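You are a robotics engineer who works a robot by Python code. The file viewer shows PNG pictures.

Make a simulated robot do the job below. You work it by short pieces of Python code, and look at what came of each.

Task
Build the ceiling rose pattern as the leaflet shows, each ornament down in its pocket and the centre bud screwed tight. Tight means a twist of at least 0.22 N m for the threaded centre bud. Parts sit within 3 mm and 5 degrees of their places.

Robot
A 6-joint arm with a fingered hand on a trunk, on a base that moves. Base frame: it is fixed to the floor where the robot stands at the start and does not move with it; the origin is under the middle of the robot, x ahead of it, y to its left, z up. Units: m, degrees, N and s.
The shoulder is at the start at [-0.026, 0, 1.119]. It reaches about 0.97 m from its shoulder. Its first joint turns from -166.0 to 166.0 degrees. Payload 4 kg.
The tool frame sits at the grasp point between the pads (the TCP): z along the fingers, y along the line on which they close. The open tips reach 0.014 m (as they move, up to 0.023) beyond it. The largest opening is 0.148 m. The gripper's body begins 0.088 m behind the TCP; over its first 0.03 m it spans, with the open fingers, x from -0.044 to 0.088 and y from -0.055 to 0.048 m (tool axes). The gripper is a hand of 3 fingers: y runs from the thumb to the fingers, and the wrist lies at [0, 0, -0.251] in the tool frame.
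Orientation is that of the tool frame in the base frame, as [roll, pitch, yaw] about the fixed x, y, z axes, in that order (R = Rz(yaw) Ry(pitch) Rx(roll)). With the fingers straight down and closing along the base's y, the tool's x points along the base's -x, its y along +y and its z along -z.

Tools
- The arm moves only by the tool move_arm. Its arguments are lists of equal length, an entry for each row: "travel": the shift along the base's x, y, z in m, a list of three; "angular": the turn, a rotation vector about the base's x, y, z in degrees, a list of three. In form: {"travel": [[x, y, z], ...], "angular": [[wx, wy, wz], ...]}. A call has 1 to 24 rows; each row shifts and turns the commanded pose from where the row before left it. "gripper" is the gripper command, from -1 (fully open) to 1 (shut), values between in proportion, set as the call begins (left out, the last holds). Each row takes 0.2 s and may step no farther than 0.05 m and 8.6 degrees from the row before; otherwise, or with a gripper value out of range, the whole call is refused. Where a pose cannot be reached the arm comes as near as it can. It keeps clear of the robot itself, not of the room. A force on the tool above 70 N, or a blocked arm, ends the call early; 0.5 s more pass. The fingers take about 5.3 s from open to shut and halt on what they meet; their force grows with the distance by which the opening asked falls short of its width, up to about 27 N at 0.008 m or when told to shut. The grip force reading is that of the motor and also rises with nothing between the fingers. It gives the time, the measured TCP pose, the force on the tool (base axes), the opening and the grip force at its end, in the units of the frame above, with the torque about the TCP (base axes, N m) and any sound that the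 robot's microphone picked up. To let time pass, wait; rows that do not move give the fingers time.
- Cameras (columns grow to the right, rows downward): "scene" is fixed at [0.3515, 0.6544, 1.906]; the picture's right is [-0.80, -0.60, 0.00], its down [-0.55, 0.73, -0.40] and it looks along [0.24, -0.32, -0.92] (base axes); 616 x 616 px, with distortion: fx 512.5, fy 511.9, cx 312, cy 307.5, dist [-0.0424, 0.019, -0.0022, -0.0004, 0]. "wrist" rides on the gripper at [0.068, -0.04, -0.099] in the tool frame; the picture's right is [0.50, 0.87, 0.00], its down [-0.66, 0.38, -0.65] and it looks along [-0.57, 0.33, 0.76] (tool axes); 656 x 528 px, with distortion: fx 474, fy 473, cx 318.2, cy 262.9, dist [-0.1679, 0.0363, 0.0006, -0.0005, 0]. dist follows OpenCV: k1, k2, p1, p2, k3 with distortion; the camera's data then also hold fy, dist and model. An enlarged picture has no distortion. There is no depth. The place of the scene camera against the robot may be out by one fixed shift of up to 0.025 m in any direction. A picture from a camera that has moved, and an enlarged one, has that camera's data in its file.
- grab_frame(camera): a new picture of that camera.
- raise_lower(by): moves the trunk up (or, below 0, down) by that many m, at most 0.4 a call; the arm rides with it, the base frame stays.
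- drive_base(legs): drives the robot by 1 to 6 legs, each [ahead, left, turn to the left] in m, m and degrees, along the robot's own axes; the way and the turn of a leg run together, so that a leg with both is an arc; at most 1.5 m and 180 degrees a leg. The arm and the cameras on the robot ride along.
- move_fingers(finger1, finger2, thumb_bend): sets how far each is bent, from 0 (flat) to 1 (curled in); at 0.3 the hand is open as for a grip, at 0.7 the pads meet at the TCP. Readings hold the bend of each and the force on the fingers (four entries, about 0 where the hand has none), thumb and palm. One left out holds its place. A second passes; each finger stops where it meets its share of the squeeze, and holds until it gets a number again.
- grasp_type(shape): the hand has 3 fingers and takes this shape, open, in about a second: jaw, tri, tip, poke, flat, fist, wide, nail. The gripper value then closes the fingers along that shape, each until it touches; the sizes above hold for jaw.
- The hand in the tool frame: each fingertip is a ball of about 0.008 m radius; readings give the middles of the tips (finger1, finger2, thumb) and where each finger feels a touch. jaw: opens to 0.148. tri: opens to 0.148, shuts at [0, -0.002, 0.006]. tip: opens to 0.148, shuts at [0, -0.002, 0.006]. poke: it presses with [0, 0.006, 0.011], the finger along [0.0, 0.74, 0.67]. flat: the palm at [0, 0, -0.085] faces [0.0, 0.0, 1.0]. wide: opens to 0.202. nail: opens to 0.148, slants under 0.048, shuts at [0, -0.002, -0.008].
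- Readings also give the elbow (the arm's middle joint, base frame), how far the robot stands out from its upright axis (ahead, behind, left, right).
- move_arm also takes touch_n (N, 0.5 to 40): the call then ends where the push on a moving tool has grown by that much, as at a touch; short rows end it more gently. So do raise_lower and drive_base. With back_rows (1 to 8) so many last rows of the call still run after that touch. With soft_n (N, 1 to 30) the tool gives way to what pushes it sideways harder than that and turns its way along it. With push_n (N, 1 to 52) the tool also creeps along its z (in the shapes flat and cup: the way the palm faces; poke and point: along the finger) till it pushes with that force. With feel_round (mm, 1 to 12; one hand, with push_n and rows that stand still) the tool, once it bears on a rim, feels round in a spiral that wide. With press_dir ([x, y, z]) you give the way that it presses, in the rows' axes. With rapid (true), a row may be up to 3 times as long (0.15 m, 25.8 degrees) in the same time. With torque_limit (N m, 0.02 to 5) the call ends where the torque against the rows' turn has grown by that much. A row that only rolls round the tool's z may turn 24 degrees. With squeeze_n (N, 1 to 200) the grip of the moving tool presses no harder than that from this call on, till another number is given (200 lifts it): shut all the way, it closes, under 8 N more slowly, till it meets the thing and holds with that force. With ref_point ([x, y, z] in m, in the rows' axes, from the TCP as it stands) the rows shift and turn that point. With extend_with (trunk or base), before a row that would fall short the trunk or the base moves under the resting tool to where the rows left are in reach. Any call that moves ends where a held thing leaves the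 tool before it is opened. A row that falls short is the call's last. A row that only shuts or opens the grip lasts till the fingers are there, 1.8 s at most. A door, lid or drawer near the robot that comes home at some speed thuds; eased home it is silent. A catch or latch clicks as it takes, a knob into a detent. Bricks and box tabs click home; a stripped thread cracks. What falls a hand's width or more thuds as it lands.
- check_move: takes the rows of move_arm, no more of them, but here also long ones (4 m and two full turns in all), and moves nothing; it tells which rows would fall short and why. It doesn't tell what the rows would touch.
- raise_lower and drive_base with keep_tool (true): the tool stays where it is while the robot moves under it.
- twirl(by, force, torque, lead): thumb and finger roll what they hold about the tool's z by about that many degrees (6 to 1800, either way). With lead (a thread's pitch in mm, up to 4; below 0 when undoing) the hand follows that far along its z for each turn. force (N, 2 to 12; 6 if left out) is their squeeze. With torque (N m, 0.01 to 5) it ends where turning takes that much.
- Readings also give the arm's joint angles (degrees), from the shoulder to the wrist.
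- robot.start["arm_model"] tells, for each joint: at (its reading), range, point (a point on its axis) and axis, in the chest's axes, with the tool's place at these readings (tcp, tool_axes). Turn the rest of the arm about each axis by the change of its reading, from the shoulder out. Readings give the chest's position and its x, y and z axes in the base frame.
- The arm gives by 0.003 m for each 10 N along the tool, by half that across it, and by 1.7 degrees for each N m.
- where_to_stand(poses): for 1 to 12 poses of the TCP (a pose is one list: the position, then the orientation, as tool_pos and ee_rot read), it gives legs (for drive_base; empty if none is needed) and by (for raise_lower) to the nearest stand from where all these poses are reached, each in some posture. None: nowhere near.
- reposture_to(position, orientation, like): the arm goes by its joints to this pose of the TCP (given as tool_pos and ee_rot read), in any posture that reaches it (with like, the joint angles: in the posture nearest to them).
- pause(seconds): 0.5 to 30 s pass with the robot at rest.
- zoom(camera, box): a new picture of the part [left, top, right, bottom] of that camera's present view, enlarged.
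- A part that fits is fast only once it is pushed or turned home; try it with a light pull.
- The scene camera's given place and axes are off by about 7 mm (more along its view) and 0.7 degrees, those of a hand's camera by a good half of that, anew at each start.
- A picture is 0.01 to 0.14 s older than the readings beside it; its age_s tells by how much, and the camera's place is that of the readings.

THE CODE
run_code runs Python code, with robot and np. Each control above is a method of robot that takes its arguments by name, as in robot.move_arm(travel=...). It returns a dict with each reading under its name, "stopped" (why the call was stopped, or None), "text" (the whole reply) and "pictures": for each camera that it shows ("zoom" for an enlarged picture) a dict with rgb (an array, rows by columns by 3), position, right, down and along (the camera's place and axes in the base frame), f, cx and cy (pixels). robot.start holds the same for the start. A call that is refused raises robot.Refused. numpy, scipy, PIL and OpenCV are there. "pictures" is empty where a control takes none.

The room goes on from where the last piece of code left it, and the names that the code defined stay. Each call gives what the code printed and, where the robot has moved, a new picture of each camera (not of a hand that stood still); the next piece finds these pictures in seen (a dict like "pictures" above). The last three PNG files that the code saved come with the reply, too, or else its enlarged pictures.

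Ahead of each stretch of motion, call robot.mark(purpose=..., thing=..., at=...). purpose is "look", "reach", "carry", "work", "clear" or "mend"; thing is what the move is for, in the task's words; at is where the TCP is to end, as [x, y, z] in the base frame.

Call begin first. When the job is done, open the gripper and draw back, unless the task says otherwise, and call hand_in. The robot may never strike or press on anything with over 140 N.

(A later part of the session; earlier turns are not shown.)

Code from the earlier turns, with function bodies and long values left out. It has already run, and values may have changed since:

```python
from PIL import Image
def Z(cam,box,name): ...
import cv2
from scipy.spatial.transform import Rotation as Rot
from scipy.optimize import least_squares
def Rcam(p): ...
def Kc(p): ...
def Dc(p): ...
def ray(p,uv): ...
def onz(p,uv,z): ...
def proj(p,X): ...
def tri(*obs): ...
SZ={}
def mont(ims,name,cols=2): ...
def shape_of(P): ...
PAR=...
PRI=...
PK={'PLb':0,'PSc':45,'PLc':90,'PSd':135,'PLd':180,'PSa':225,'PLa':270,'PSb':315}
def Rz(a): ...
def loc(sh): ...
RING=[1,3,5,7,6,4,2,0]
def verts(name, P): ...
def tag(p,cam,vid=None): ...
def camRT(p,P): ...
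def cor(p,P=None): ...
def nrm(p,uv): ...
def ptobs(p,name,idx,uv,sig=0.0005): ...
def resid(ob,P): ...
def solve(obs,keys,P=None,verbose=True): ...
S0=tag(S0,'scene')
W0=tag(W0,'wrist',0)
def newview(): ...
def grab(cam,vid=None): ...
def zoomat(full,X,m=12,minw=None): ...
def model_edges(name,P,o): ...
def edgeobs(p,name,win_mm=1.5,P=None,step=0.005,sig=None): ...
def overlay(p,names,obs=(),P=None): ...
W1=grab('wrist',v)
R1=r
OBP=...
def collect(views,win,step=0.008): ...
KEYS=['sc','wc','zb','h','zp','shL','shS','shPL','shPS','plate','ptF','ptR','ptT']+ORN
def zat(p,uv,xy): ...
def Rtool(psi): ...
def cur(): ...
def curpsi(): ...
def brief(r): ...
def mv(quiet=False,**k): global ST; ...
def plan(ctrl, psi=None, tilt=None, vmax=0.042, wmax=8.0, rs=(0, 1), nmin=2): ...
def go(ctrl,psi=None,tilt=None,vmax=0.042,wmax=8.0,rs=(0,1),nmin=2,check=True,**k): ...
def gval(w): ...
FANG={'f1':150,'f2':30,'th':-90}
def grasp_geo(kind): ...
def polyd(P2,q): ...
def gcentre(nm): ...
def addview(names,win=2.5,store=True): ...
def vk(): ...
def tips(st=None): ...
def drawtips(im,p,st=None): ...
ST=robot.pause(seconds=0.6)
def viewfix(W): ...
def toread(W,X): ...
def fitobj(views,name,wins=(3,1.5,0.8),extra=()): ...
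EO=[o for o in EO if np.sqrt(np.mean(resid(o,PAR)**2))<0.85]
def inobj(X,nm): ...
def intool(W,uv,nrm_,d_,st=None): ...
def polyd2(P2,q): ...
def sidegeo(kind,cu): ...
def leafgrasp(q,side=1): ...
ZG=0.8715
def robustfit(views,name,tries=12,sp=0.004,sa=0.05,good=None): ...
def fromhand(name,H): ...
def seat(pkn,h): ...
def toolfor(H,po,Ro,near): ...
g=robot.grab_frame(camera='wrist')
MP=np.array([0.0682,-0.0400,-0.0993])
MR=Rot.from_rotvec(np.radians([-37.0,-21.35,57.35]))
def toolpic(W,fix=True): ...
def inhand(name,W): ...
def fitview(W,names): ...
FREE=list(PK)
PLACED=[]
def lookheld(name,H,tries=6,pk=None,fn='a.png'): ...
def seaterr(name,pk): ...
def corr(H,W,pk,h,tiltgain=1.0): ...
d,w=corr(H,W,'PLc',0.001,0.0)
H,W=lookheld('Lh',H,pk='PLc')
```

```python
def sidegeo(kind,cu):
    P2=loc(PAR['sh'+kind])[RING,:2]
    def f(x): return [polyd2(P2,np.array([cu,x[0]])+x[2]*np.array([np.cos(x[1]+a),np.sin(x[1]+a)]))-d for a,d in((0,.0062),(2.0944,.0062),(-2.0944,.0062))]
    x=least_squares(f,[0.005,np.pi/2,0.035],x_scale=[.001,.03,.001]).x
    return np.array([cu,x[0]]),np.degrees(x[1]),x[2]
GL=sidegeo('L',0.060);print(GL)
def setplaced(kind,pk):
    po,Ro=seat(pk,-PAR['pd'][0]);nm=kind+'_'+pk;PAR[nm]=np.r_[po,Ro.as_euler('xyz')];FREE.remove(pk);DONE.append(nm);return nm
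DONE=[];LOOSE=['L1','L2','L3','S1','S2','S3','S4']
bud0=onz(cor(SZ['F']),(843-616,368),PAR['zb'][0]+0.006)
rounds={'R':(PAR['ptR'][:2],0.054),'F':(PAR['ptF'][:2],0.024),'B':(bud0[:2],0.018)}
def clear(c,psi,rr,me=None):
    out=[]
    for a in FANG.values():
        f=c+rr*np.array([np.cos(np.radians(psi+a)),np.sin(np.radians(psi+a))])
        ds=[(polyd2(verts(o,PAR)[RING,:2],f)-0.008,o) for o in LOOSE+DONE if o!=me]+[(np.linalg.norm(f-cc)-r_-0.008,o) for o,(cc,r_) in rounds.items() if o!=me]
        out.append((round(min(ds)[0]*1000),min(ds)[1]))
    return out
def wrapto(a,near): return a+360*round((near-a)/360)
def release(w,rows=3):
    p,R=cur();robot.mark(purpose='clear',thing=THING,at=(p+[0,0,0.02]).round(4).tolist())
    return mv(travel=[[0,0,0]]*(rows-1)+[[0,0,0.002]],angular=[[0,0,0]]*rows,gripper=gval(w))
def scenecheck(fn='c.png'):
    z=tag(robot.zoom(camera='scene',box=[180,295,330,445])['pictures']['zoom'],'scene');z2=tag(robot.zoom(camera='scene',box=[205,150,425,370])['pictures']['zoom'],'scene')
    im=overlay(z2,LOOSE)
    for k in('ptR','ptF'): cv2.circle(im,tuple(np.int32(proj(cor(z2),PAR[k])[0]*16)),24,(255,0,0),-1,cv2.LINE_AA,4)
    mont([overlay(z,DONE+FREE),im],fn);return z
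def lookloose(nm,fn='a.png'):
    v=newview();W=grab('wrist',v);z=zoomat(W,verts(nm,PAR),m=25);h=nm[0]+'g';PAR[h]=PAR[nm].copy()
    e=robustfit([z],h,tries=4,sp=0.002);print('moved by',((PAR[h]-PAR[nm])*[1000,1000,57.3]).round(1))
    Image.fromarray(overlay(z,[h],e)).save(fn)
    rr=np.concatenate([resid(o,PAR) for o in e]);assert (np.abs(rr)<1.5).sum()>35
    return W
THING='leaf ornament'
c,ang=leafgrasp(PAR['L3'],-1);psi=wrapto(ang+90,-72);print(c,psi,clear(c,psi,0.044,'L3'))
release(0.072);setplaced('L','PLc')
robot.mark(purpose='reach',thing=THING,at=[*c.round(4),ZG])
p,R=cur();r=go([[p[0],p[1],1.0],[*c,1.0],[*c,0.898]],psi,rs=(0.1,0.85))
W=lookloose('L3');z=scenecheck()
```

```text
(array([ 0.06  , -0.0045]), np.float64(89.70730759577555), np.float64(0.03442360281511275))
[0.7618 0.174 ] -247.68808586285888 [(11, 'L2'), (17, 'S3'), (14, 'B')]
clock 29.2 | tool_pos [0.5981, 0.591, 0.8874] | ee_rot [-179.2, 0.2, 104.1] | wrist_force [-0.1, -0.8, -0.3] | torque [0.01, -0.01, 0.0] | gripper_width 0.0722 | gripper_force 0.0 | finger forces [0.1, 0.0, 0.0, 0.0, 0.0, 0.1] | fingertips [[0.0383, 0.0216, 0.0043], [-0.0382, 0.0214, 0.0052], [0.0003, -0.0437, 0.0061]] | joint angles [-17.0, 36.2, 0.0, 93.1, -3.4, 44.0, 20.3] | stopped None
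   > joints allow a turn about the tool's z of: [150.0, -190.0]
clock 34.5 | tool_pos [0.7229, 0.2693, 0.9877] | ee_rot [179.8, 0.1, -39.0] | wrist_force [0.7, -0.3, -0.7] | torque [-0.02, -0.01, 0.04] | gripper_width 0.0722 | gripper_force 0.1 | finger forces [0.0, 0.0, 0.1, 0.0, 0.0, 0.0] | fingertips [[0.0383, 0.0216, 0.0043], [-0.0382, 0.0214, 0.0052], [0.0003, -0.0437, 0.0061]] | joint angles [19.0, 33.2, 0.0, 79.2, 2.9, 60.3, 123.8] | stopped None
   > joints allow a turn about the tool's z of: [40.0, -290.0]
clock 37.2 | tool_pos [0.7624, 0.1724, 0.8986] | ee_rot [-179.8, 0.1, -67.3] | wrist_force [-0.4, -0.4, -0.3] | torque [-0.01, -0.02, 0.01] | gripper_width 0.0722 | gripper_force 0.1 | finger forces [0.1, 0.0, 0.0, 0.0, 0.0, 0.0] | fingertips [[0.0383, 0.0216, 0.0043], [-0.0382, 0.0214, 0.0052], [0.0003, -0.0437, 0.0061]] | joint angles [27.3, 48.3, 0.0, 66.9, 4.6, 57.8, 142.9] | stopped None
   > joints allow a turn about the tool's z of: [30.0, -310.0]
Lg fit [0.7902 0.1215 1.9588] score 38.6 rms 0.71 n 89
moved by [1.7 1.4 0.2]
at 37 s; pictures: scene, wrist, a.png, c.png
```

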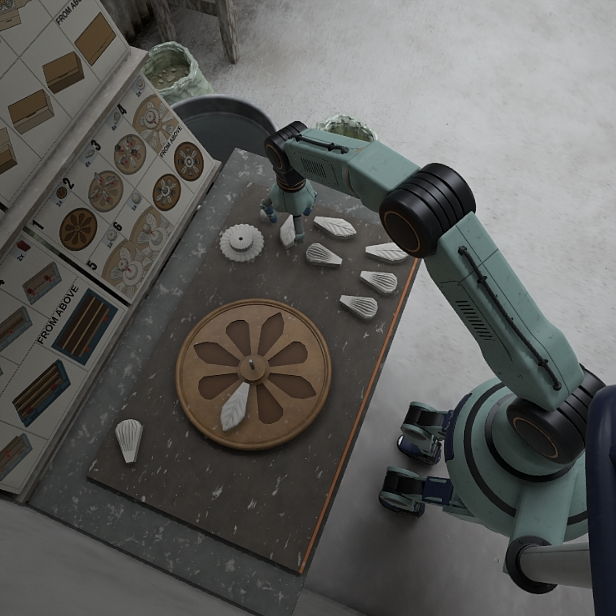

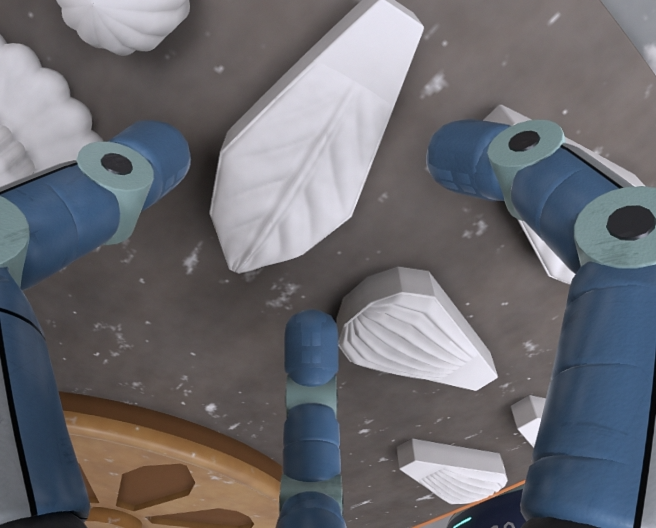

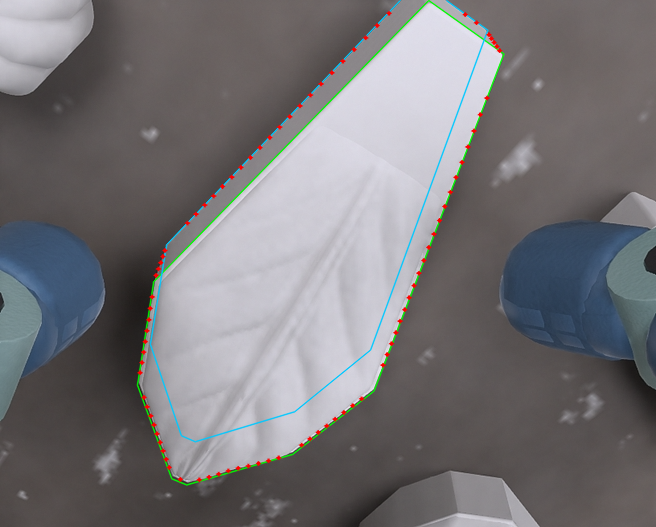

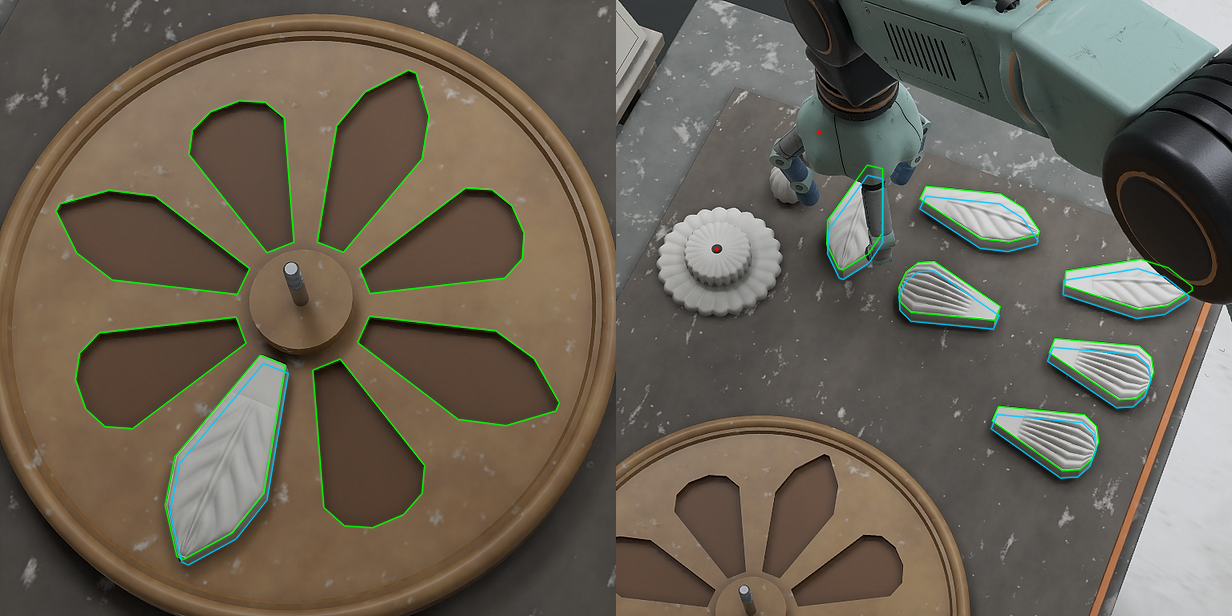

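```python
nw=[(zoomat(W,verts('L3',PAR),m=25),['L3']),(W,['S3','S2','PLa','PSb'])]
for k in list(PRI):
    if k[0]=='v' and k!='v0': PRI[k]=(np.zeros(6),np.array([.0006]*3+[.0012]*3))
e=collect(nw,3.5,step=.005);solve(e,['v%d'%W['vid']]);EO+=collect(nw,1.0,step=.005)
s=solve(EO+OBP,KEYS+vk(),verbose=False);print(np.sqrt(np.mean(s.fun**2)),PAR['plate'],PAR['wc'],PAR['zb'],PAR['zp'],PAR['v%d'%W['vid']])
def pick(nm,W,c,psi,wclose=0.044,zg=0.0170):
    p,R=toolpic(W);d=np.array([*c,PAR['zb'][0]+zg])-p;w=np.degrees((Rtool(psi)*R.inv()).as_rotvec());print('descend',d,w);assert np.abs(w).max()<12 and np.linalg.norm(d[:2])<0.01
    r=mv(travel=[d*[.6,.6,.2],d*[.4,.4,.35],d*[0,0,.3],d*[0,0,.15]],angular=[w*.6,w*.4,w*0,w*0],quiet=True);assert not r['stopped']
    print(r['tool_pos'],r['finger forces'])
    r=mv(travel=[[0,0,0]]*3,angular=[[0,0,0]]*3,gripper=gval(wclose),squeeze_n=10)
    v=newview();W2=grab('wrist',v);h=nm[0]+'h';PAR[h]=np.array([*PAR[nm][:2],PAR['zb'][0],0,0,PAR[nm][2]])
    z=zoomat(W2,verts(h,PAR),m=35);e=robustfit([z],h,tries=14);Image.fromarray(overlay(z,[h],e)).save('b.png')
    H=inhand(h,W2);print('in hand',H[0],H[1].as_euler('xyz',degrees=True).round(1));print('tips on part',(H[1].inv().apply(np.array(r['fingertips'])-H[0])*1000).round(1).tolist())
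    LOOSE.remove(nm);return H
c,ang=leafgrasp(PAR['L3'],-1)
H=pick('L3',W,c,ang+90)
```

```text
v14 [ 0.0018  0.0006 -0.0005 -0.0007  0.0011  0.0011] +- [0.0001 0.0001 0.0001 0.0005 0.0003 0.0003]
rms 1.194749165074332 227
0.39133438048350355 [0.6176 0.4908 0.2646] [ 0.0013  0.0021 -0.0015 -0.0028  0.0006  0.0012] [0.8544] [0.871] [ 0.0006  0.0002 -0.0007 -0.0007  0.0005  0.0006]
descend [ 0.0006  0.0046 -0.0261] [-0.2747  0.194  -0.2914]
[0.7629, 0.1764, 0.8713] [0.1, 0.0, 0.1, 0.0, 0.1, 0.0]
clock 39.8 | tool_pos [0.763, 0.1765, 0.8711] | ee_rot [179.9, 0.1, -67.9] | wrist_force [0.9, -1.0, -0.7] | torque [-0.03, -0.03, 0.01] | gripper_width 0.0513 | gripper_force 10.6 | finger forces [5.2, 7.5, 0.1, 0.0, 10.1, 0.0] | fingertips [[0.0248, 0.0162, 0.0047], [-0.0262, 0.017, 0.0047], [-0.001, -0.0339, 0.0068]] | joint angles [26.6, 50.6, 0.0, 66.9, 4.2, 55.7, 144.2] | stopped None
   > mean force: [-0.12, 0.0, -0.04]
   > touch: [[0.023, 0.0109, 0.0043], [-0.0248, 0.0131, 0.0048], [-0.0003, -0.0285, 0.0066]]
   > joints allow a turn about the tool's z of: [20.0, -310.0]
Lh fit [ 0.7963  0.1241  0.8543  0.0132 -0.0048  2.052 ] score 61.1 rms 0.20 n 69
in hand [ 0.0611 -0.012   0.017 ] [-179.5    0.3  174.6]
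tips on part [[38.9, 24.8, 11.9], [89.7, 20.8, 11.6], [59.9, -27.5, 10.1]]
at 40 s; pictures: scene, wrist, b.png
```

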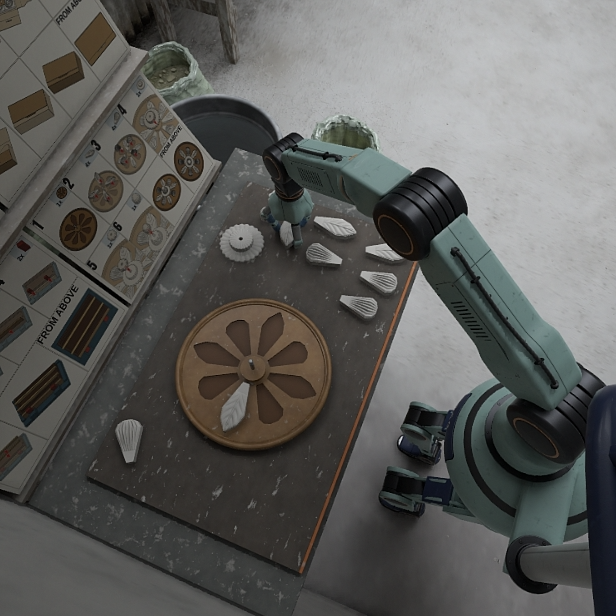

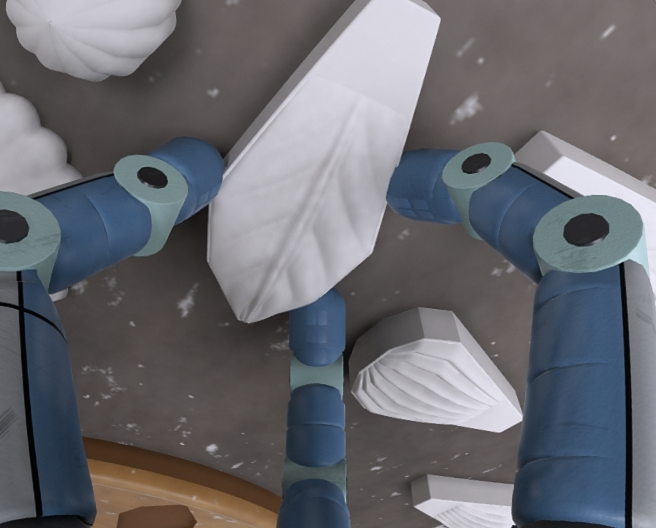

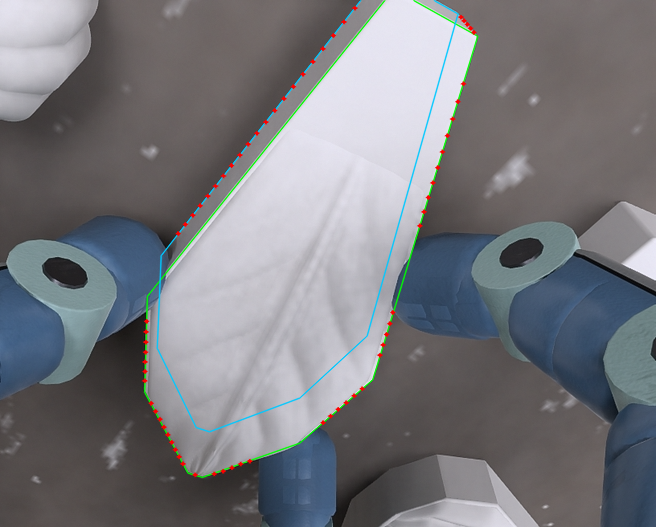

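```python
v=newview();Wbud=grab('wrist',v);fitview(Wbud,['S3','S2','L2','PLa']);Zbud=tag(robot.zoom(camera='wrist',box=[0,0,200,110])['pictures']['zoom'],'wrist',v)
Image.fromarray(Zbud['rgb']).save('c.png')
def pathclear(ctrl,psi,H=None,kind=None,rr=0.045,**k):
    T,A,Pn=plan(ctrl,psi,**k);p,R=cur();m=9
    pts=[[(rr+dr)*np.cos(a),(rr+dr)*np.sin(a),z] for a in np.radians([30,150,270]) for dr,z in((-.008,.006),(0,.014),(.01,.01),(.022,-.01),(.03,-.045))]
    if H is not None:
        V=loc(PAR['sh'+kind])[RING];V=np.vstack([V+(np.roll(V,-1,0)-V)*s for s in (0,.25,.5,.75)]);pts=np.vstack([pts,H[0]+H[1].apply(V)])
    for t,a in zip(T,A):
        for s_ in range(4):
            p=p+t/4;R=Rot.from_rotvec(np.radians(a)/4)*R;X=R.apply(pts)+p
            m=min(m,np.hypot(np.linalg.norm(X[:,:2]-PAR['plate'][:2],axis=1),np.maximum(0,X[:,2]-0.933)).min()-0.004)
    print('rows',len(T),'stud clearance',round(m,3),'peak',Pn[:,2].max().round(3),'turn',round(psi-curpsi()));return m
def carry(h,H,pk,near,zc=0.96,hov=0.009):
    pt,ps,tl=toolfor(H,*seat(pk,-0.003),near);assert abs(ps-near)<25,(ps,near)
    robot.mark(purpose='carry',thing=THING,at=pt.round(4).tolist())
    pt,ps,tl=toolfor(H,*seat(pk,hov),near);p,R=cur()
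    for zc in np.arange(zc,1.06,0.015):
        ctrl=[[p[0],p[1],zc],[pt[0],pt[1],zc],pt]
        if pathclear(ctrl,ps,H,h[0],rr=0.035,vmax=0.036,rs=(0.08,0.85))>0.02: break
    else: raise Exception('no clear path')
    r=go(ctrl,ps,tilt=tl*0.5,vmax=0.036,rs=(0.08,0.85));assert not r['stopped']
    return lookheld(h,H,pk=pk)
def lower(h,H,W,pk,hh=0.0025):
    d,w=corr(H,W,pk,hh,0.6);print('corr',d,w);assert np.linalg.norm(d[:2])<0.012 and np.abs(w).max()<6
    r=mv(travel=[d*[.6,.6,.4],d*[.4,.4,.6],[0,0,0]],angular=[w*.6,w*.4,[0,0,0]],quiet=True)
    return lookheld(h,H,pk=pk)
H,W=carry('Lh',H,'PLd',-170)
H,W=lower('Lh',H,W,'PLd')
```

```text
view [ 0.0012 -0.0001 -0.0001 -0.001  -0.0011 -0.0002] rms 0.8 137
rows 16 stud clearance 0.024 peak 0.96 turn 78
clock 43.3 | tool_pos [0.5253, 0.4595, 0.8958] | ee_rot [179.9, -0.2, 10.0] | wrist_force [0.5, 0.3, -0.9] | torque [-0.03, 0.0, -0.01] | gripper_width 0.0521 | gripper_force 10.5 | finger forces [5.0, 7.5, 0.0, 0.1, 12.2, 0.0] | fingertips [[0.0255, 0.0142, 0.0054], [-0.027, 0.015, 0.0048], [-0.0001, -0.0366, 0.0058]] | joint angles [-7.1, 21.3, 0.0, 120.7, -2.1, 29.8, 103.9] | stopped None
   > touch: [[0.024, 0.0078, 0.0053], [-0.0247, 0.0113, 0.0044], [-0.0005, -0.0309, 0.0062]]
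   > joints allow a turn about the tool's z of: [70.0, -270.0]
view [ 0.0007 -0.0006 -0.0008  0.0005  0.0013 -0.0011] rms 0.26 77
Lh fit [ 0.5835  0.4831  0.879  -0.0149 -0.0162 -2.8766] score 53.1 rms 0.46 n 69
in hand [ 0.0605 -0.0134  0.0184] [179.1   1.3 174.9] change [-0.6 -1.4  1.4] [ 1.3 -1.1  0.3] tool [0.5262 0.4593 0.897 ]
code12:58: RuntimeWarning: invalid value encountered in cast
  cv2.polylines(im,[np.int32(u[RING]*16)],True,(0,255,0),1,cv2.LINE_AA,4)
err mid [ 0.76 -1.42  8.99] [-0.85 -0.93  0.02] 7.9 9.7
corr [ 0.0009 -0.0011 -0.0063] [-0.3488 -0.6698 -0.0165]
view [ 0.0007 -0.      0.0003 -0.      0.001  -0.0006] rms 0.2 79
Lh fit [ 0.584   0.4805  0.8731 -0.0102 -0.0051 -2.8781] score 53.8 rms 0.54 n 70
in hand [ 0.0605 -0.0133  0.0184] [179.1   1.3 175. ] change [-0.  0.  0.] [-0. -0.  0.] tool [0.5265 0.4568 0.8905]
err mid [0.9  1.14 2.46] [-0.59 -0.29 -0.06] 2.1 2.8
at 44 s; pictures: scene, wrist, c.png, a.png
```

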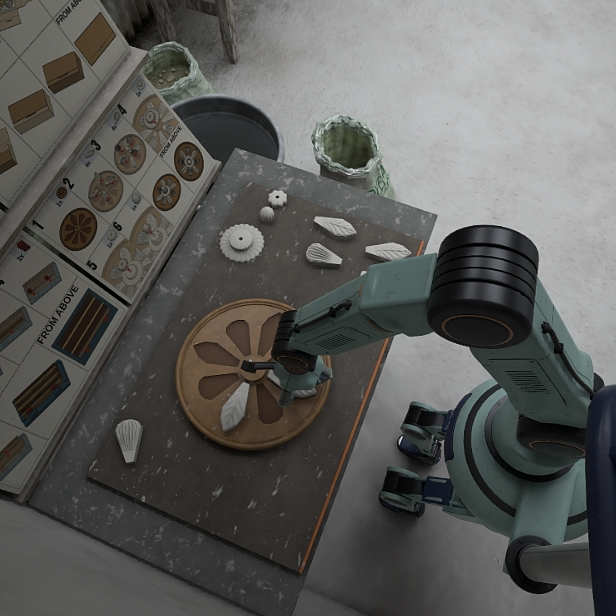

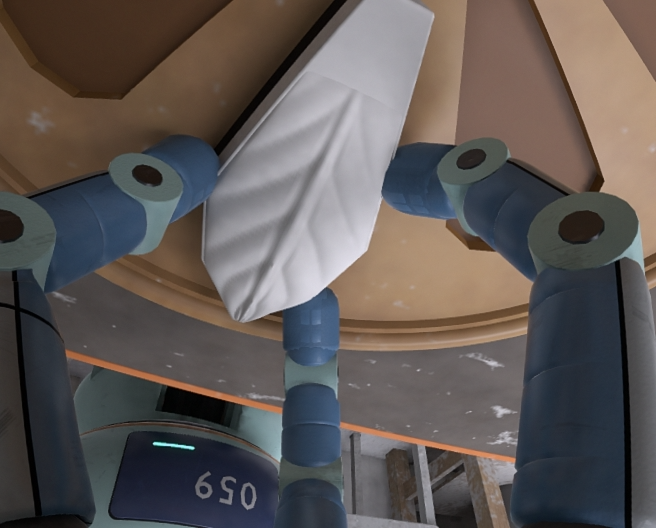

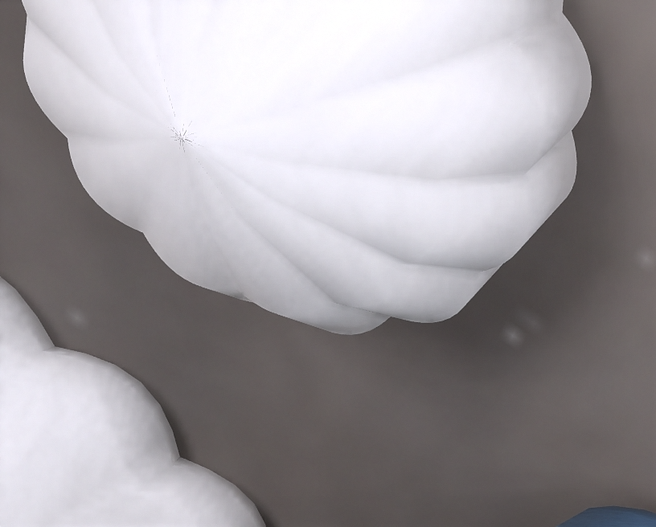

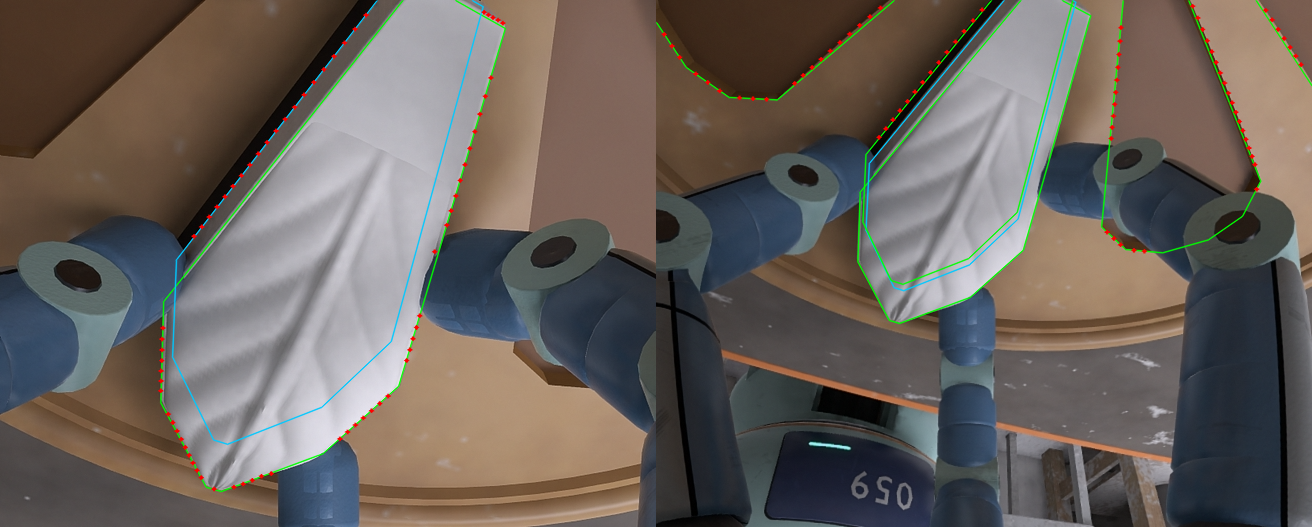

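```python
import warnings;warnings.filterwarnings('ignore')
_me=model_edges
def model_edges(name,P,o):
    V,E=_me(name,P,o);return V,[e for e in E if e[1]!=e[0]+8]
def lookheld(name,H,tries=5,pk=None,fn='a.png'):
    v=newview();W=grab('wrist',v)
    ep=fitview(W,FREE+PLACED) if pk else []
    p,R=toolpic(W);PAR[name]=np.r_[p+R.apply(H[0]),(R*H[1]).as_euler('xyz')];z=zoomat(W,verts(name,PAR),m=25)
    e=robustfit([z],name,tries=tries,sp=0.002);ims=[]
    if pk:
        print('  wrist only',*seaterr(name,pk));zs=zoomat(S0,verts(name,PAR),m=10);q=PAR[name].copy()
        es=edgeobs(zs,name,1.2,step=0.003)
        if es and len(es['xy'])>5:
            e=e+[es];solve(e,[name],verbose=False);print('  scene pts',len(es['xy']),'rms',np.sqrt(np.mean(resid(es,PAR)**2)).round(2))
        ims=[cv2.resize(overlay(zs,[name],e),(527,527))]
    H2=inhand(name,W)
    print('  in hand',H2[0],H2[1].as_euler('xyz',degrees=True).round(1),'change',((H2[0]-H[0])*1000).round(1),np.degrees((H2[1]*H[1].inv()).as_rotvec()).round(1),'tool',p)
    mont([overlay(z,[name],e)[:527]]+(ims or [W['rgb'][:527]]),fn)
    if pk: print('  ERR',*seaterr(name,pk))
    return H2,W
H,W=lookheld('Lh',H,pk='PLd',fn='b.png')
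def trim(h,H,W,pk,hh=0.0013,g=1.0):
    d,w=corr(H,W,pk,hh,0.0);d[:2]*=g;print('trim',d,w);assert np.linalg.norm(d[:2])<0.005 and np.abs(w).max()<3
    r=mv(travel=[d,[0,0,0]],angular=[w,[0,0,0]],quiet=True)
    return lookheld(h,H,pk=pk)
H,W=trim('Lh',H,W,'PLd')
```

```text
view [ 0.0007 -0.      0.0003 -0.      0.0011 -0.0007] rms 0.2 79
Lh fit [ 0.5845  0.4804  0.8729  0.0118 -0.0104 -2.8792] score 58.0 rms 0.19 n 65
  wrist only [0.49 1.27 2.6 ] [ 0.68 -0.6  -0.13] 1.9 3.1
  scene pts 46 rms 1.44
  in hand [ 0.0607 -0.0134  0.0181] [179.4   1.2 175. ] change [ 0.2 -0.  -0.3] [-0.3  0.1  0. ] tool [0.5265 0.4568 0.8905]
  ERR [0.67 1.14 2.63] [-0.31 -0.17 -0.07] 2.4 2.8
trim [ 0.0004  0.0013 -0.0013] [-0.     -0.      0.0675]
view [ 0.0002  0.0003  0.0002 -0.      0.0003 -0.0008] rms 0.24 67
Lh fit [ 0.5848  0.482   0.8718  0.0132 -0.0098 -2.8783] score 57.9 rms 0.19 n 65
  wrist only [-0.18 -0.14  1.38] [ 0.76 -0.56 -0.07] 0.7 1.8
  scene pts 48 rms 1.39
  in hand [ 0.0607 -0.0134  0.0182] [179.4   1.2 175. ] change [ 0.  -0.   0.1] [ 0. -0. -0.] tool [0.5268 0.4583 0.8893]
  ERR [ 0.02 -0.27  1.38] [-0.26 -0.2  -0.04] 1.1 1.5
at 45 s; pictures: scene, wrist, b.png, a.png
```

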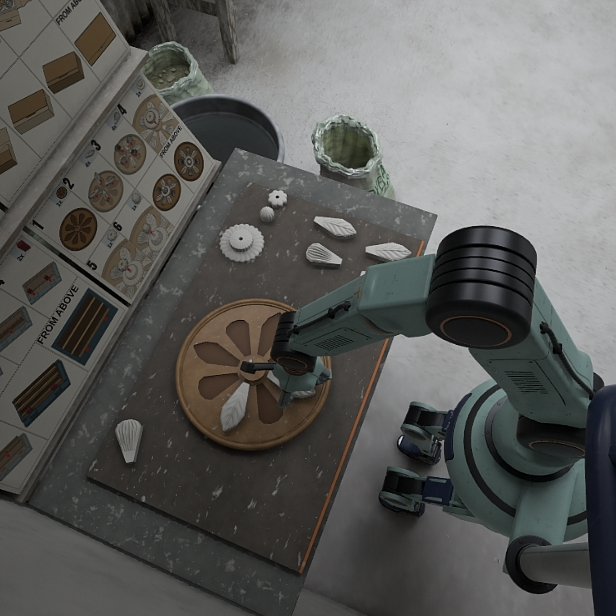

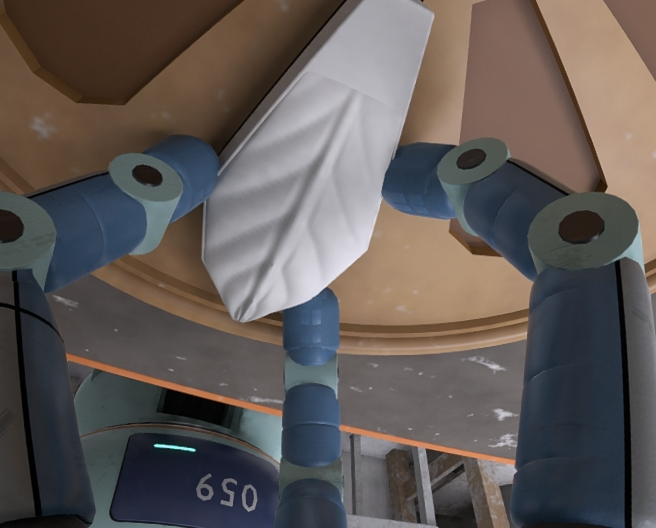

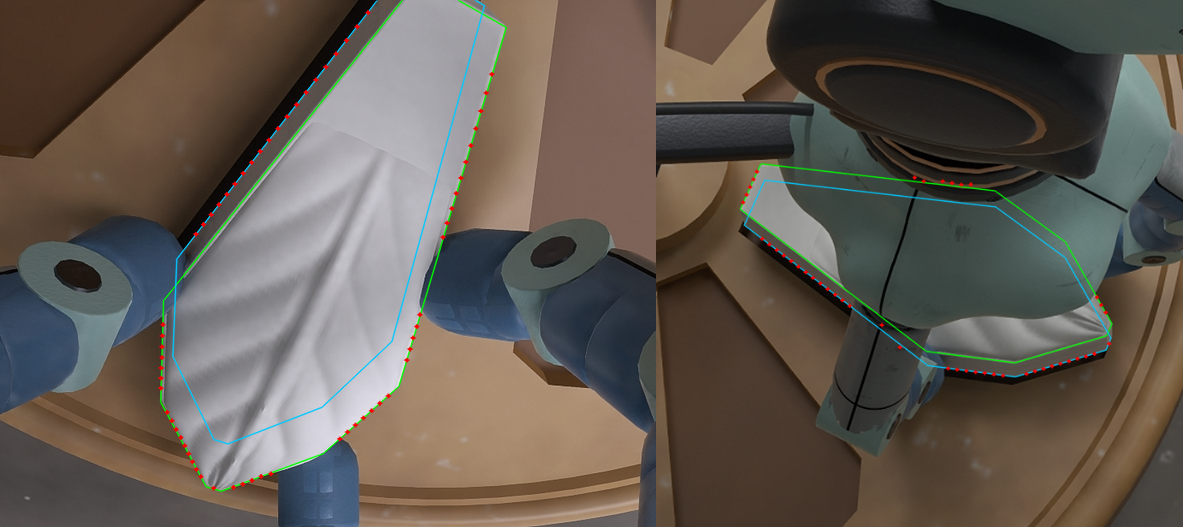

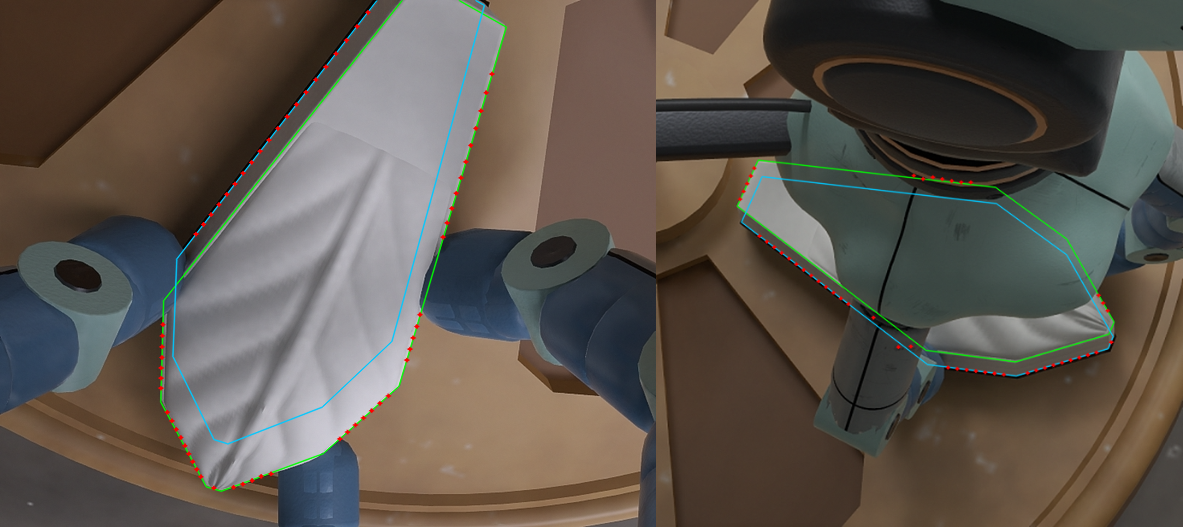

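```python
def insert(h,H,W,pk):
    d,w=corr(H,W,pk,0.0,0.0);p,R=toolpic(W);dz=max(d[2]-0.0042,PAR['zp'][0]+0.0143-p[2]);n=int(np.ceil(-dz/0.0014))
    T=np.tile([0,0,dz/n],(n,1));T[0,:2]=d[:2]*0.7;A=np.zeros((n,3));A[0]=w*0.7
    r=mv(travel=T,angular=A,touch_n=3)
    v=newview();W=grab('wrist',v);fitview(W,[k for k in FREE if k!=pk]+PLACED);p,R=toolpic(W);PAR[h]=np.r_[p+R.apply(H[0]),(R*H[1]).as_euler('xyz')]
    z=zoomat(W,verts(h,PAR),m=25);e=edgeobs(z,h,2.0,step=0.003);top=e['idx'][:,0]<8
    rs=np.percentile(np.abs(resid(e,PAR)[top]),80)*0.3
    se=seaterr(h,pk);print('  inserted',*se,'slip in hand mm',rs.round(2));Image.fromarray(overlay(z,[h])).save('b.png')
    return se[0][2]<-2.0 and rs<0.6
def toleaf(nm,side,near,zc=0.97):
    c,ang=leafgrasp(PAR[nm],side);psi=wrapto(ang+90,near);print(c,psi,clear(c,psi,0.044,nm));assert abs(psi-near)<15
    return toloose(nm,c,psi,zc)
def toloose(nm,c,psi,zc,**k):
    robot.mark(purpose='reach',thing=THING,at=[*c.round(4),ZG]);p,R=cur()
    for zc in np.arange(zc,1.07,0.015):
        ctrl=[[p[0],p[1],zc],[*c,zc],[*c,0.897]]
        if pathclear(ctrl,psi,rs=(0.12,0.88))>0.015: break
    else: raise Exception('no clear path')
    r=go(ctrl,psi,rs=(0.12,0.88),**k);assert not r['stopped']
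    W=lookloose(nm);scenecheck();return W
ok=insert('Lh',H,W,'PLd');assert ok
release(0.072);setplaced('L','PLd')
W=toleaf('L2',-1,-165,0.96)
```

```text
clock 46.0 | tool_pos [0.5277, 0.4589, 0.8853] | ee_rot [179.8, -1.1, 10.2] | wrist_force [-1.8, 0.2, 0.5] | torque [0.07, -0.07, 0.05] | gripper_width 0.0523 | gripper_force 9.3 | finger forces [5.5, 6.9, 0.1, 0.0, 12.5, 0.1] | fingertips [[0.0255, 0.0142, 0.0054], [-0.0272, 0.0164, 0.0041], [-0.0001, -0.0366, 0.0058]] | joint angles [-7.0, 22.6, 0.0, 121.3, -3.0, 27.2, 104.5] | stopped None
   > touch: [[0.0245, 0.009, 0.0048], [-0.0236, 0.011, 0.0054], [-0.0005, -0.0311, 0.0066]]
   > joints allow a turn about the tool's z of: [60.0, -270.0]
view [ 0.0007 -0.0007 -0.0004  0.0002  0.0008  0.0006] rms 0.23 65
  inserted [-0.64  0.17 -1.86] [-0.42 -0.08  0.01] -2.0 -1.7 slip in hand mm 0.33
Traceback (most recent call last):
  File "code37", line 21, in <module>
    ok=insert('Lh',H,W,'PLd');assert ok
                                     ^^
AssertionError
at 46 s; pictures: scene, wrist, b.png
```

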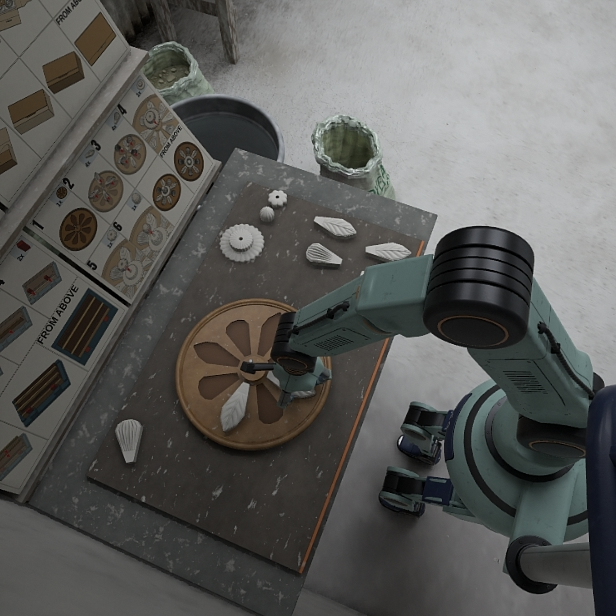

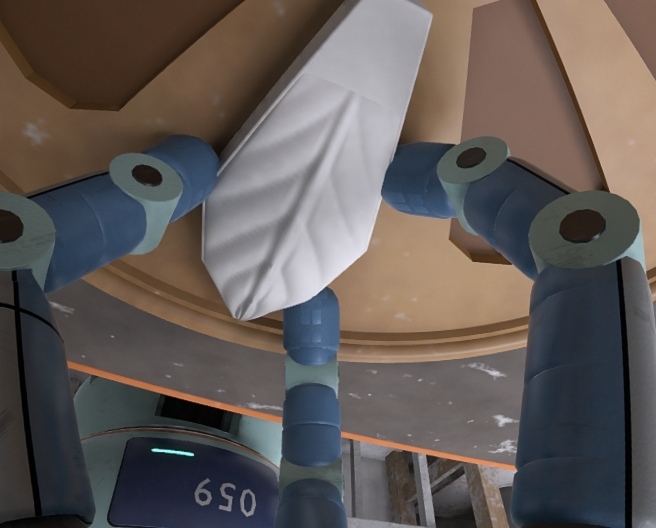

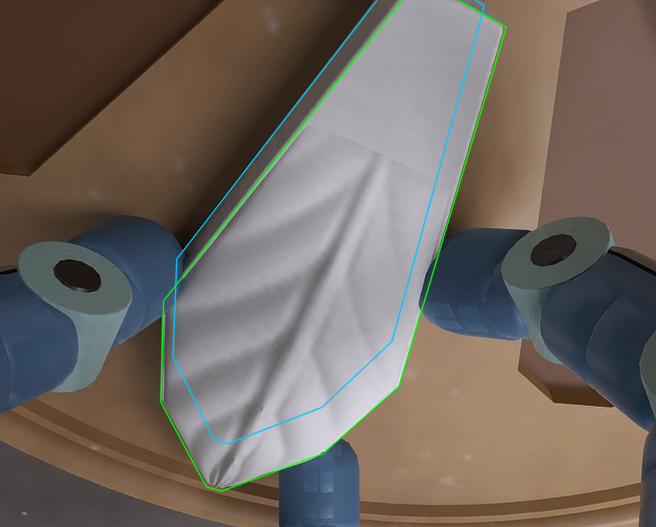

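```python
def topfit(h,pk,views,wins=(2.5,1.0)):
    # fit a seated part on its top silhouette edges only
    po,Ro=seat(pk,-0.003);q0=np.r_[po,Ro.as_euler('xyz')];PAR[h]=q0.copy();PRI[h]=(q0,np.array([.002,.002,.003,.02,.03,.03]))
    for w in wins:
        es=[]
        for p in views:
            e=edgeobs(p,h,w,step=0.003)
            if e is None: continue
            m=e['idx'][:,0]<8
            if m.sum()>3: es.append(dict(e,idx=e['idx'][m],xy=e['xy'][m],uv=e['uv'][m]))
        s=solve(es,[h],verbose=False)
    PRI.pop(h);se=seaterr(h,pk);print('  settled',*se,'rms',np.sqrt(np.mean(s.fun**2)).round(2),len(s.fun));return se,es
def settled(h,pk):
    v=newview();W=grab('wrist',v);fitview(W,[k for k in FREE if k!=pk]+PLACED);z=zoomat(W,verts(h,PAR),m=25)
    se,es=topfit(h,pk,[z]);Image.fromarray(overlay(z,[h],es)).save('b.png');return se[0][2]<-2.8 and se[3]<-2
release(0.072);assert settled('Lh','PLd');setplaced('L','PLd')
W=toleaf('L2',-1,-165,0.96)
```

```text
clock 47.5 | tool_pos [0.5276, 0.4599, 0.8883] | ee_rot [179.8, -1.0, 9.9] | wrist_force [-0.1, -0.8, 0.2] | torque [0.03, 0.0, 0.03] | gripper_width 0.072 | gripper_force 0.1 | finger forces [0.1, 0.0, 0.1, 0.0, 0.0, 0.0] | fingertips [[0.0383, 0.0212, 0.0043], [-0.0376, 0.0222, 0.0053], [0.0001, -0.0441, 0.0059]] | joint angles [-7.1, 22.5, 0.0, 121.0, -3.0, 27.6, 104.7] | stopped None
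   > joints allow a turn about the tool's z of: [60.0, -270.0]
view [ 0.0007 -0.0005 -0.0013  0.0007  0.0006 -0.0007] rms 0.36 69
  settled [-0.09 -0.07 -4.58] [-0.06 -0.15  0.02] -4.7 -4.5 rms 0.32 62
[0.6837 0.097 ] -164.5528341635335 [(78, 'S3'), (58, 'L1'), (18, 'S3')]
rows 13 stud clearance 0.057 peak 0.96 turn 6
clock 50.4 | tool_pos [0.6834, 0.0963, 0.8955] | ee_rot [-180.0, 0.3, 15.6] | wrist_force [0.0, 0.4, -0.4] | torque [-0.01, -0.02, -0.02] | gripper_width 0.072 | gripper_force 0.0 | finger forces [0.0, 0.0, 0.1, 0.0, 0.1, 0.1] | fingertips [[0.0383, 0.0212, 0.0043], [-0.0376, 0.0222, 0.0053], [0.0001, -0.0441, 0.0059]] | joint angles [35.9, 41.2, 0.0, 83.1, 5.8, 49.7, 50.0] | stopped None
   > joints allow a turn about the tool's z of: [120.0, -220.0]
Lg fit [ 0.7387  0.1164 -2.8781] score 66.6 rms 0.23 n 76
moved by [-1.7 -0.7 -0.1]
at 50 s; pictures: scene, wrist, b.png, a.png, c.png
```

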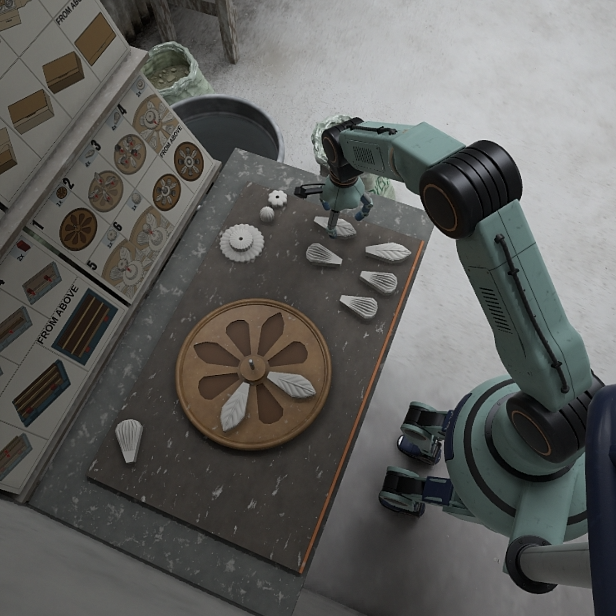

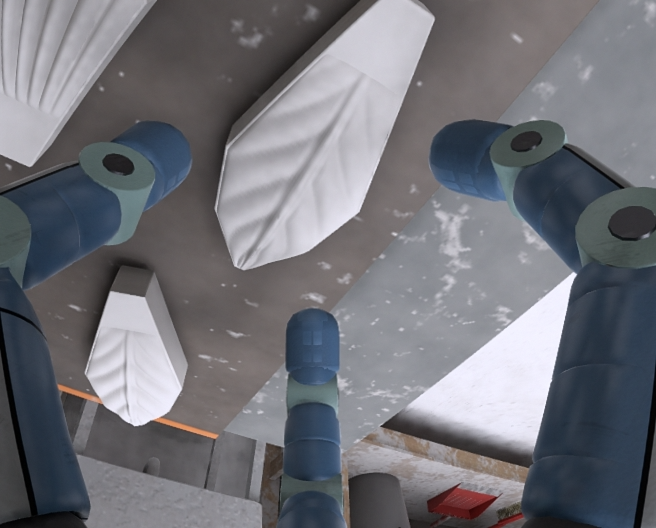

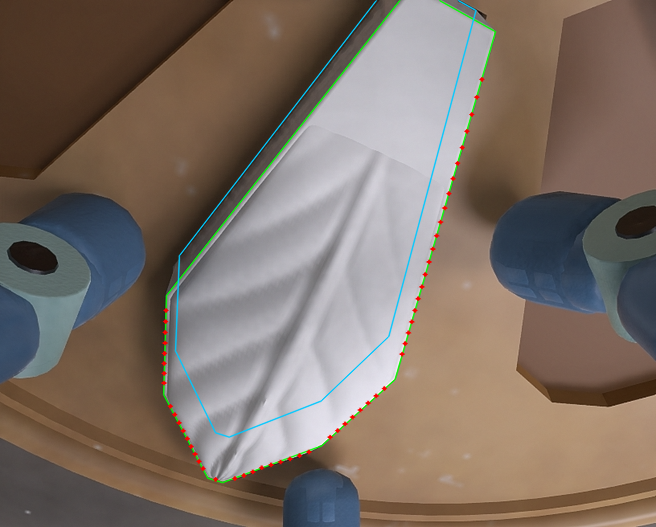

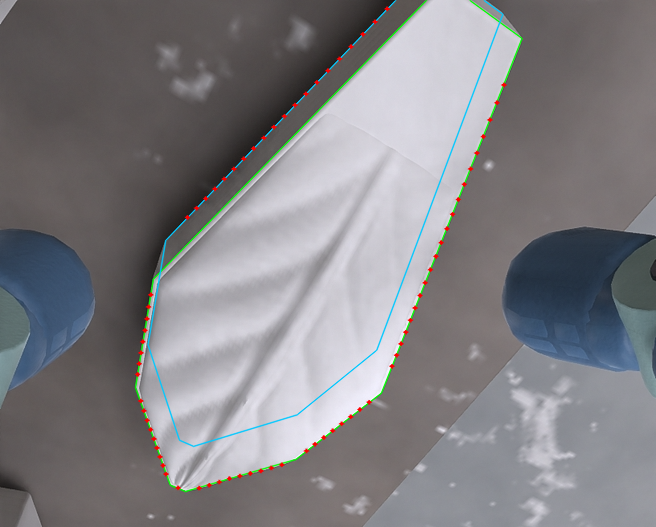

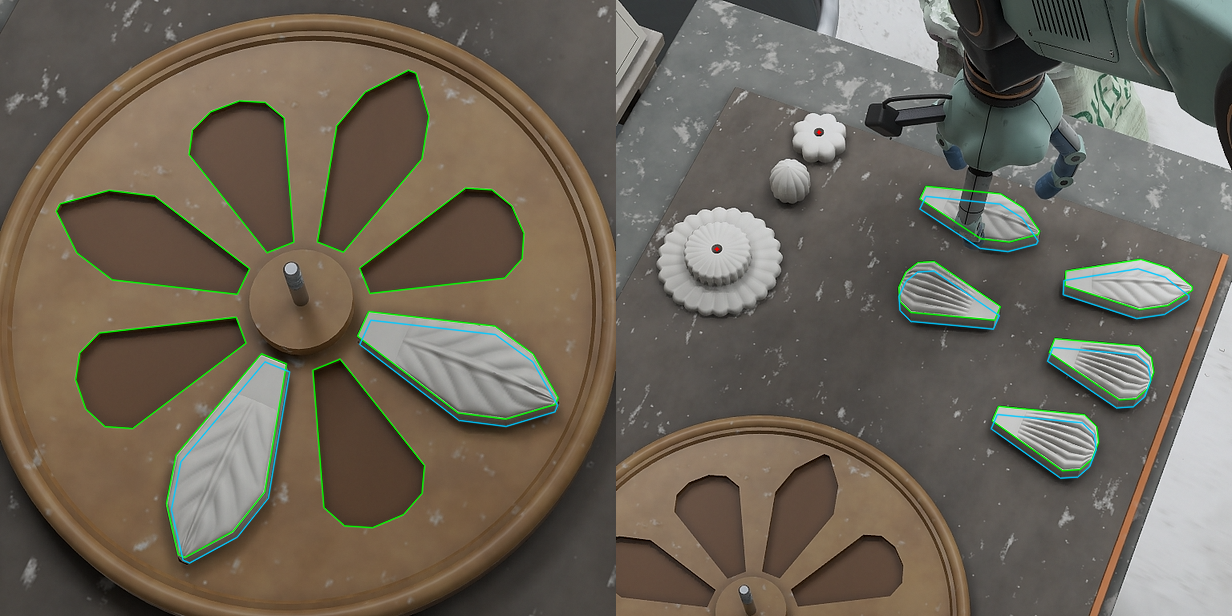

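```python
def worst(h,pk):
    po,Ro=seat(pk,0);V=Ro.inv().apply(verts(h,PAR)[8:]-po)-loc(PAR['sh'+h[0]]);return np.linalg.norm(V[:,:2],axis=1).max()*1000
def align(h,H,W,pk):
    H,W=lower(h,H,W,pk)
    for i in range(3):
        print('worst',worst(h,pk).round(2))
        if worst(h,pk)<(0.75 if i==0 else 0.6): break
        H,W=trim(h,H,W,pk,hh=0.0016-0.0003*i,g=1.0 if i==0 else 0.8)
    return H,W
def gripok(): ff=ST['finger forces'];return min(ff[0],ff[1],ff[4])>1.5 and ST['gripper_force']>5
fitview(W,['L2','L1']);c,ang=leafgrasp(PAR['L2'],-1)
H=pick('L2',W,c,ang+90,zg=0.0175);assert gripok()
H,W=carry('Lh',H,'PLa',-78,zc=0.945)
H,W=align('Lh',H,W,'PLa')
```

```text
view [ 0.0006 -0.0006 -0.0006  0.0037  0.0009 -0.0018] rms 0.65 121
descend [-0.0006  0.0016 -0.0241] [-0.0468 -0.2087 -0.223 ]
[0.6839, 0.0989, 0.8729] [0.1, 0.1, 0.1, 0.0, 0.0, 0.0]
clock 52.9 | tool_pos [0.6839, 0.0988, 0.8733] | ee_rot [179.9, 0.2, 15.6] | wrist_force [0.6, -1.0, 0.6] | torque [0.02, -0.01, -0.02] | gripper_width 0.0521 | gripper_force 10.5 | finger forces [5.1, 7.2, 0.0, 0.0, 9.8, 0.0] | fingertips [[0.0259, 0.0159, 0.0052], [-0.0273, 0.0179, 0.0049], [-0.0001, -0.0347, 0.0059]] | joint angles [35.5, 43.2, 0.0, 83.7, 6.0, 46.9, 50.2] | stopped None
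   > mean force: [-0.14, -0.1, 0.17]
   > touch: [[0.0238, 0.0113, 0.005], [-0.0242, 0.0134, 0.005], [-0.0009, -0.0287, 0.0059]]
   > joints allow a turn about the tool's z of: [120.0, -220.0]
Lh fit [ 0.7394  0.1245  0.854   0.0072 -0.0216 -2.7928] score 58.5 rms 0.23 n 67
in hand [ 0.0604 -0.0106  0.0185] [-179.6    1.   175.6]
tips on part [[36.6, 23.9, 12.5], [89.8, 21.8, 11.8], [58.7, -28.5, 11.7]]
rows 17 stud clearance 0.03 peak 0.945 turn 85
clock 56.6 | tool_pos [0.6453, 0.4005, 0.894] | ee_rot [180.0, -0.9, 100.5] | wrist_force [-0.6, 0.0, -0.5] | torque [-0.01, -0.02, -0.01] | gripper_width 0.0521 | gripper_force 10.4 | finger forces [5.4, 6.9, 0.0, 0.0, 12.0, 0.0] | fingertips [[0.0268, 0.0143, 0.0043], [-0.0288, 0.0157, 0.0045], [0.0003, -0.0364, 0.0062]] | joint angles [4.7, 31.7, 0.0, 99.9, 2.5, 40.5, -1.9] | stopped None
   > touch: [[0.0256, 0.0093, 0.0053], [-0.0246, 0.0114, 0.0055], [-0.0008, -0.0306, 0.006]]
   > joints allow a turn about the tool's z of: [170.0, -170.0]
view [ 0.0014 -0.0003  0.0006  0.0004  0.001  -0.0012] rms 0.31 73
Lh fit [ 0.622   0.459   0.8769  0.0172 -0.0014 -1.3096] score 54.6 rms 0.23 n 64
  wrist only [-2.3  -4.26  5.95] [ 0.98 -0.08 -0.2 ] 5.5 6.4
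  scene pts 39 rms 1.12
  in hand [ 0.0602 -0.0123  0.0192] [-179.2    1.3  175.6] change [-0.2 -1.7  0.8] [-0.5 -0.3 -0. ] tool [0.6452 0.4017 0.8947]
  ERR [-2.29 -4.31  5.87] [ 0.83 -0.28 -0.27] 5.5 6.2
corr [ 0.0049 -0.0011 -0.0034] [0.0345 0.5265 0.265 ]
view [ 0.0011  0.0003 -0.0013  0.0005  0.0001  0.0002] rms 0.29 78
Lh fit [ 0.6275  0.4572  0.875   0.0075 -0.0056 -1.2995] score 55.9 rms 0.20 n 64
  wrist only [0.9  1.24 4.34] [ 0.43 -0.32  0.38] 3.9 4.6
  scene pts 39 rms 0.87
  in hand [ 0.0602 -0.0123  0.0193] [-179.2    1.5  175.6] change [0.  0.  0.1] [-0.  -0.1  0. ] tool [0.6514 0.4003 0.8929]
  ERR [0.89 1.21 4.25] [ 0.4  -0.66  0.27] 3.5 4.7
worst 1.67
trim [-0.0014  0.0005 -0.0025] [ 0.      0.     -0.2717]
view [ 0.0015 -0.0008 -0.0007  0.0006  0.0009  0.0001] rms 0.28 73
Lh fit [ 0.6276  0.4581  0.8725  0.008  -0.0059 -1.31  ] score 56.9 rms 0.19 n 64
  wrist only [0.01 0.88 1.84] [ 0.46 -0.34 -0.22] 1.4 2.1
  scene pts 40 rms 1.04
  in hand [ 0.0602 -0.0123  0.0191] [-178.8    1.3  175.6] change [ 0.  -0.1 -0.2] [-0.3  0.2 -0.1] tool [0.6509 0.4009 0.8905]
  ERR [-0.04  0.85  1.81] [ 0.73 -0.42 -0.21] 1.3 2.2
worst 1.08
trim [-0.0007 -0.0002 -0.0004] [0.     0.     0.2085]
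view [ 0.001  -0.0007 -0.0011  0.0007  0.0003  0.0001] rms 0.29 71
Lh fit [ 0.6267  0.4574  0.8724  0.0081 -0.0036 -1.3089] score 56.1 rms 0.20 n 64
  wrist only [ 0.44 -0.12  1.62] [ 0.46 -0.21 -0.15] 1.3 1.8
  scene pts 40 rms 0.99
  in hand [ 0.0603 -0.0123  0.0191] [-178.8    1.3  175.6] change [0. 0. 0.] [ 0.  -0.1  0. ] tool [0.65   0.4002 0.8902]
  ERR [ 0.37 -0.13  1.58] [ 0.72 -0.43 -0.19] 1.0 2.0
worst 0.47
at 59 s; pictures: scene, wrist, b.png, a.png
```

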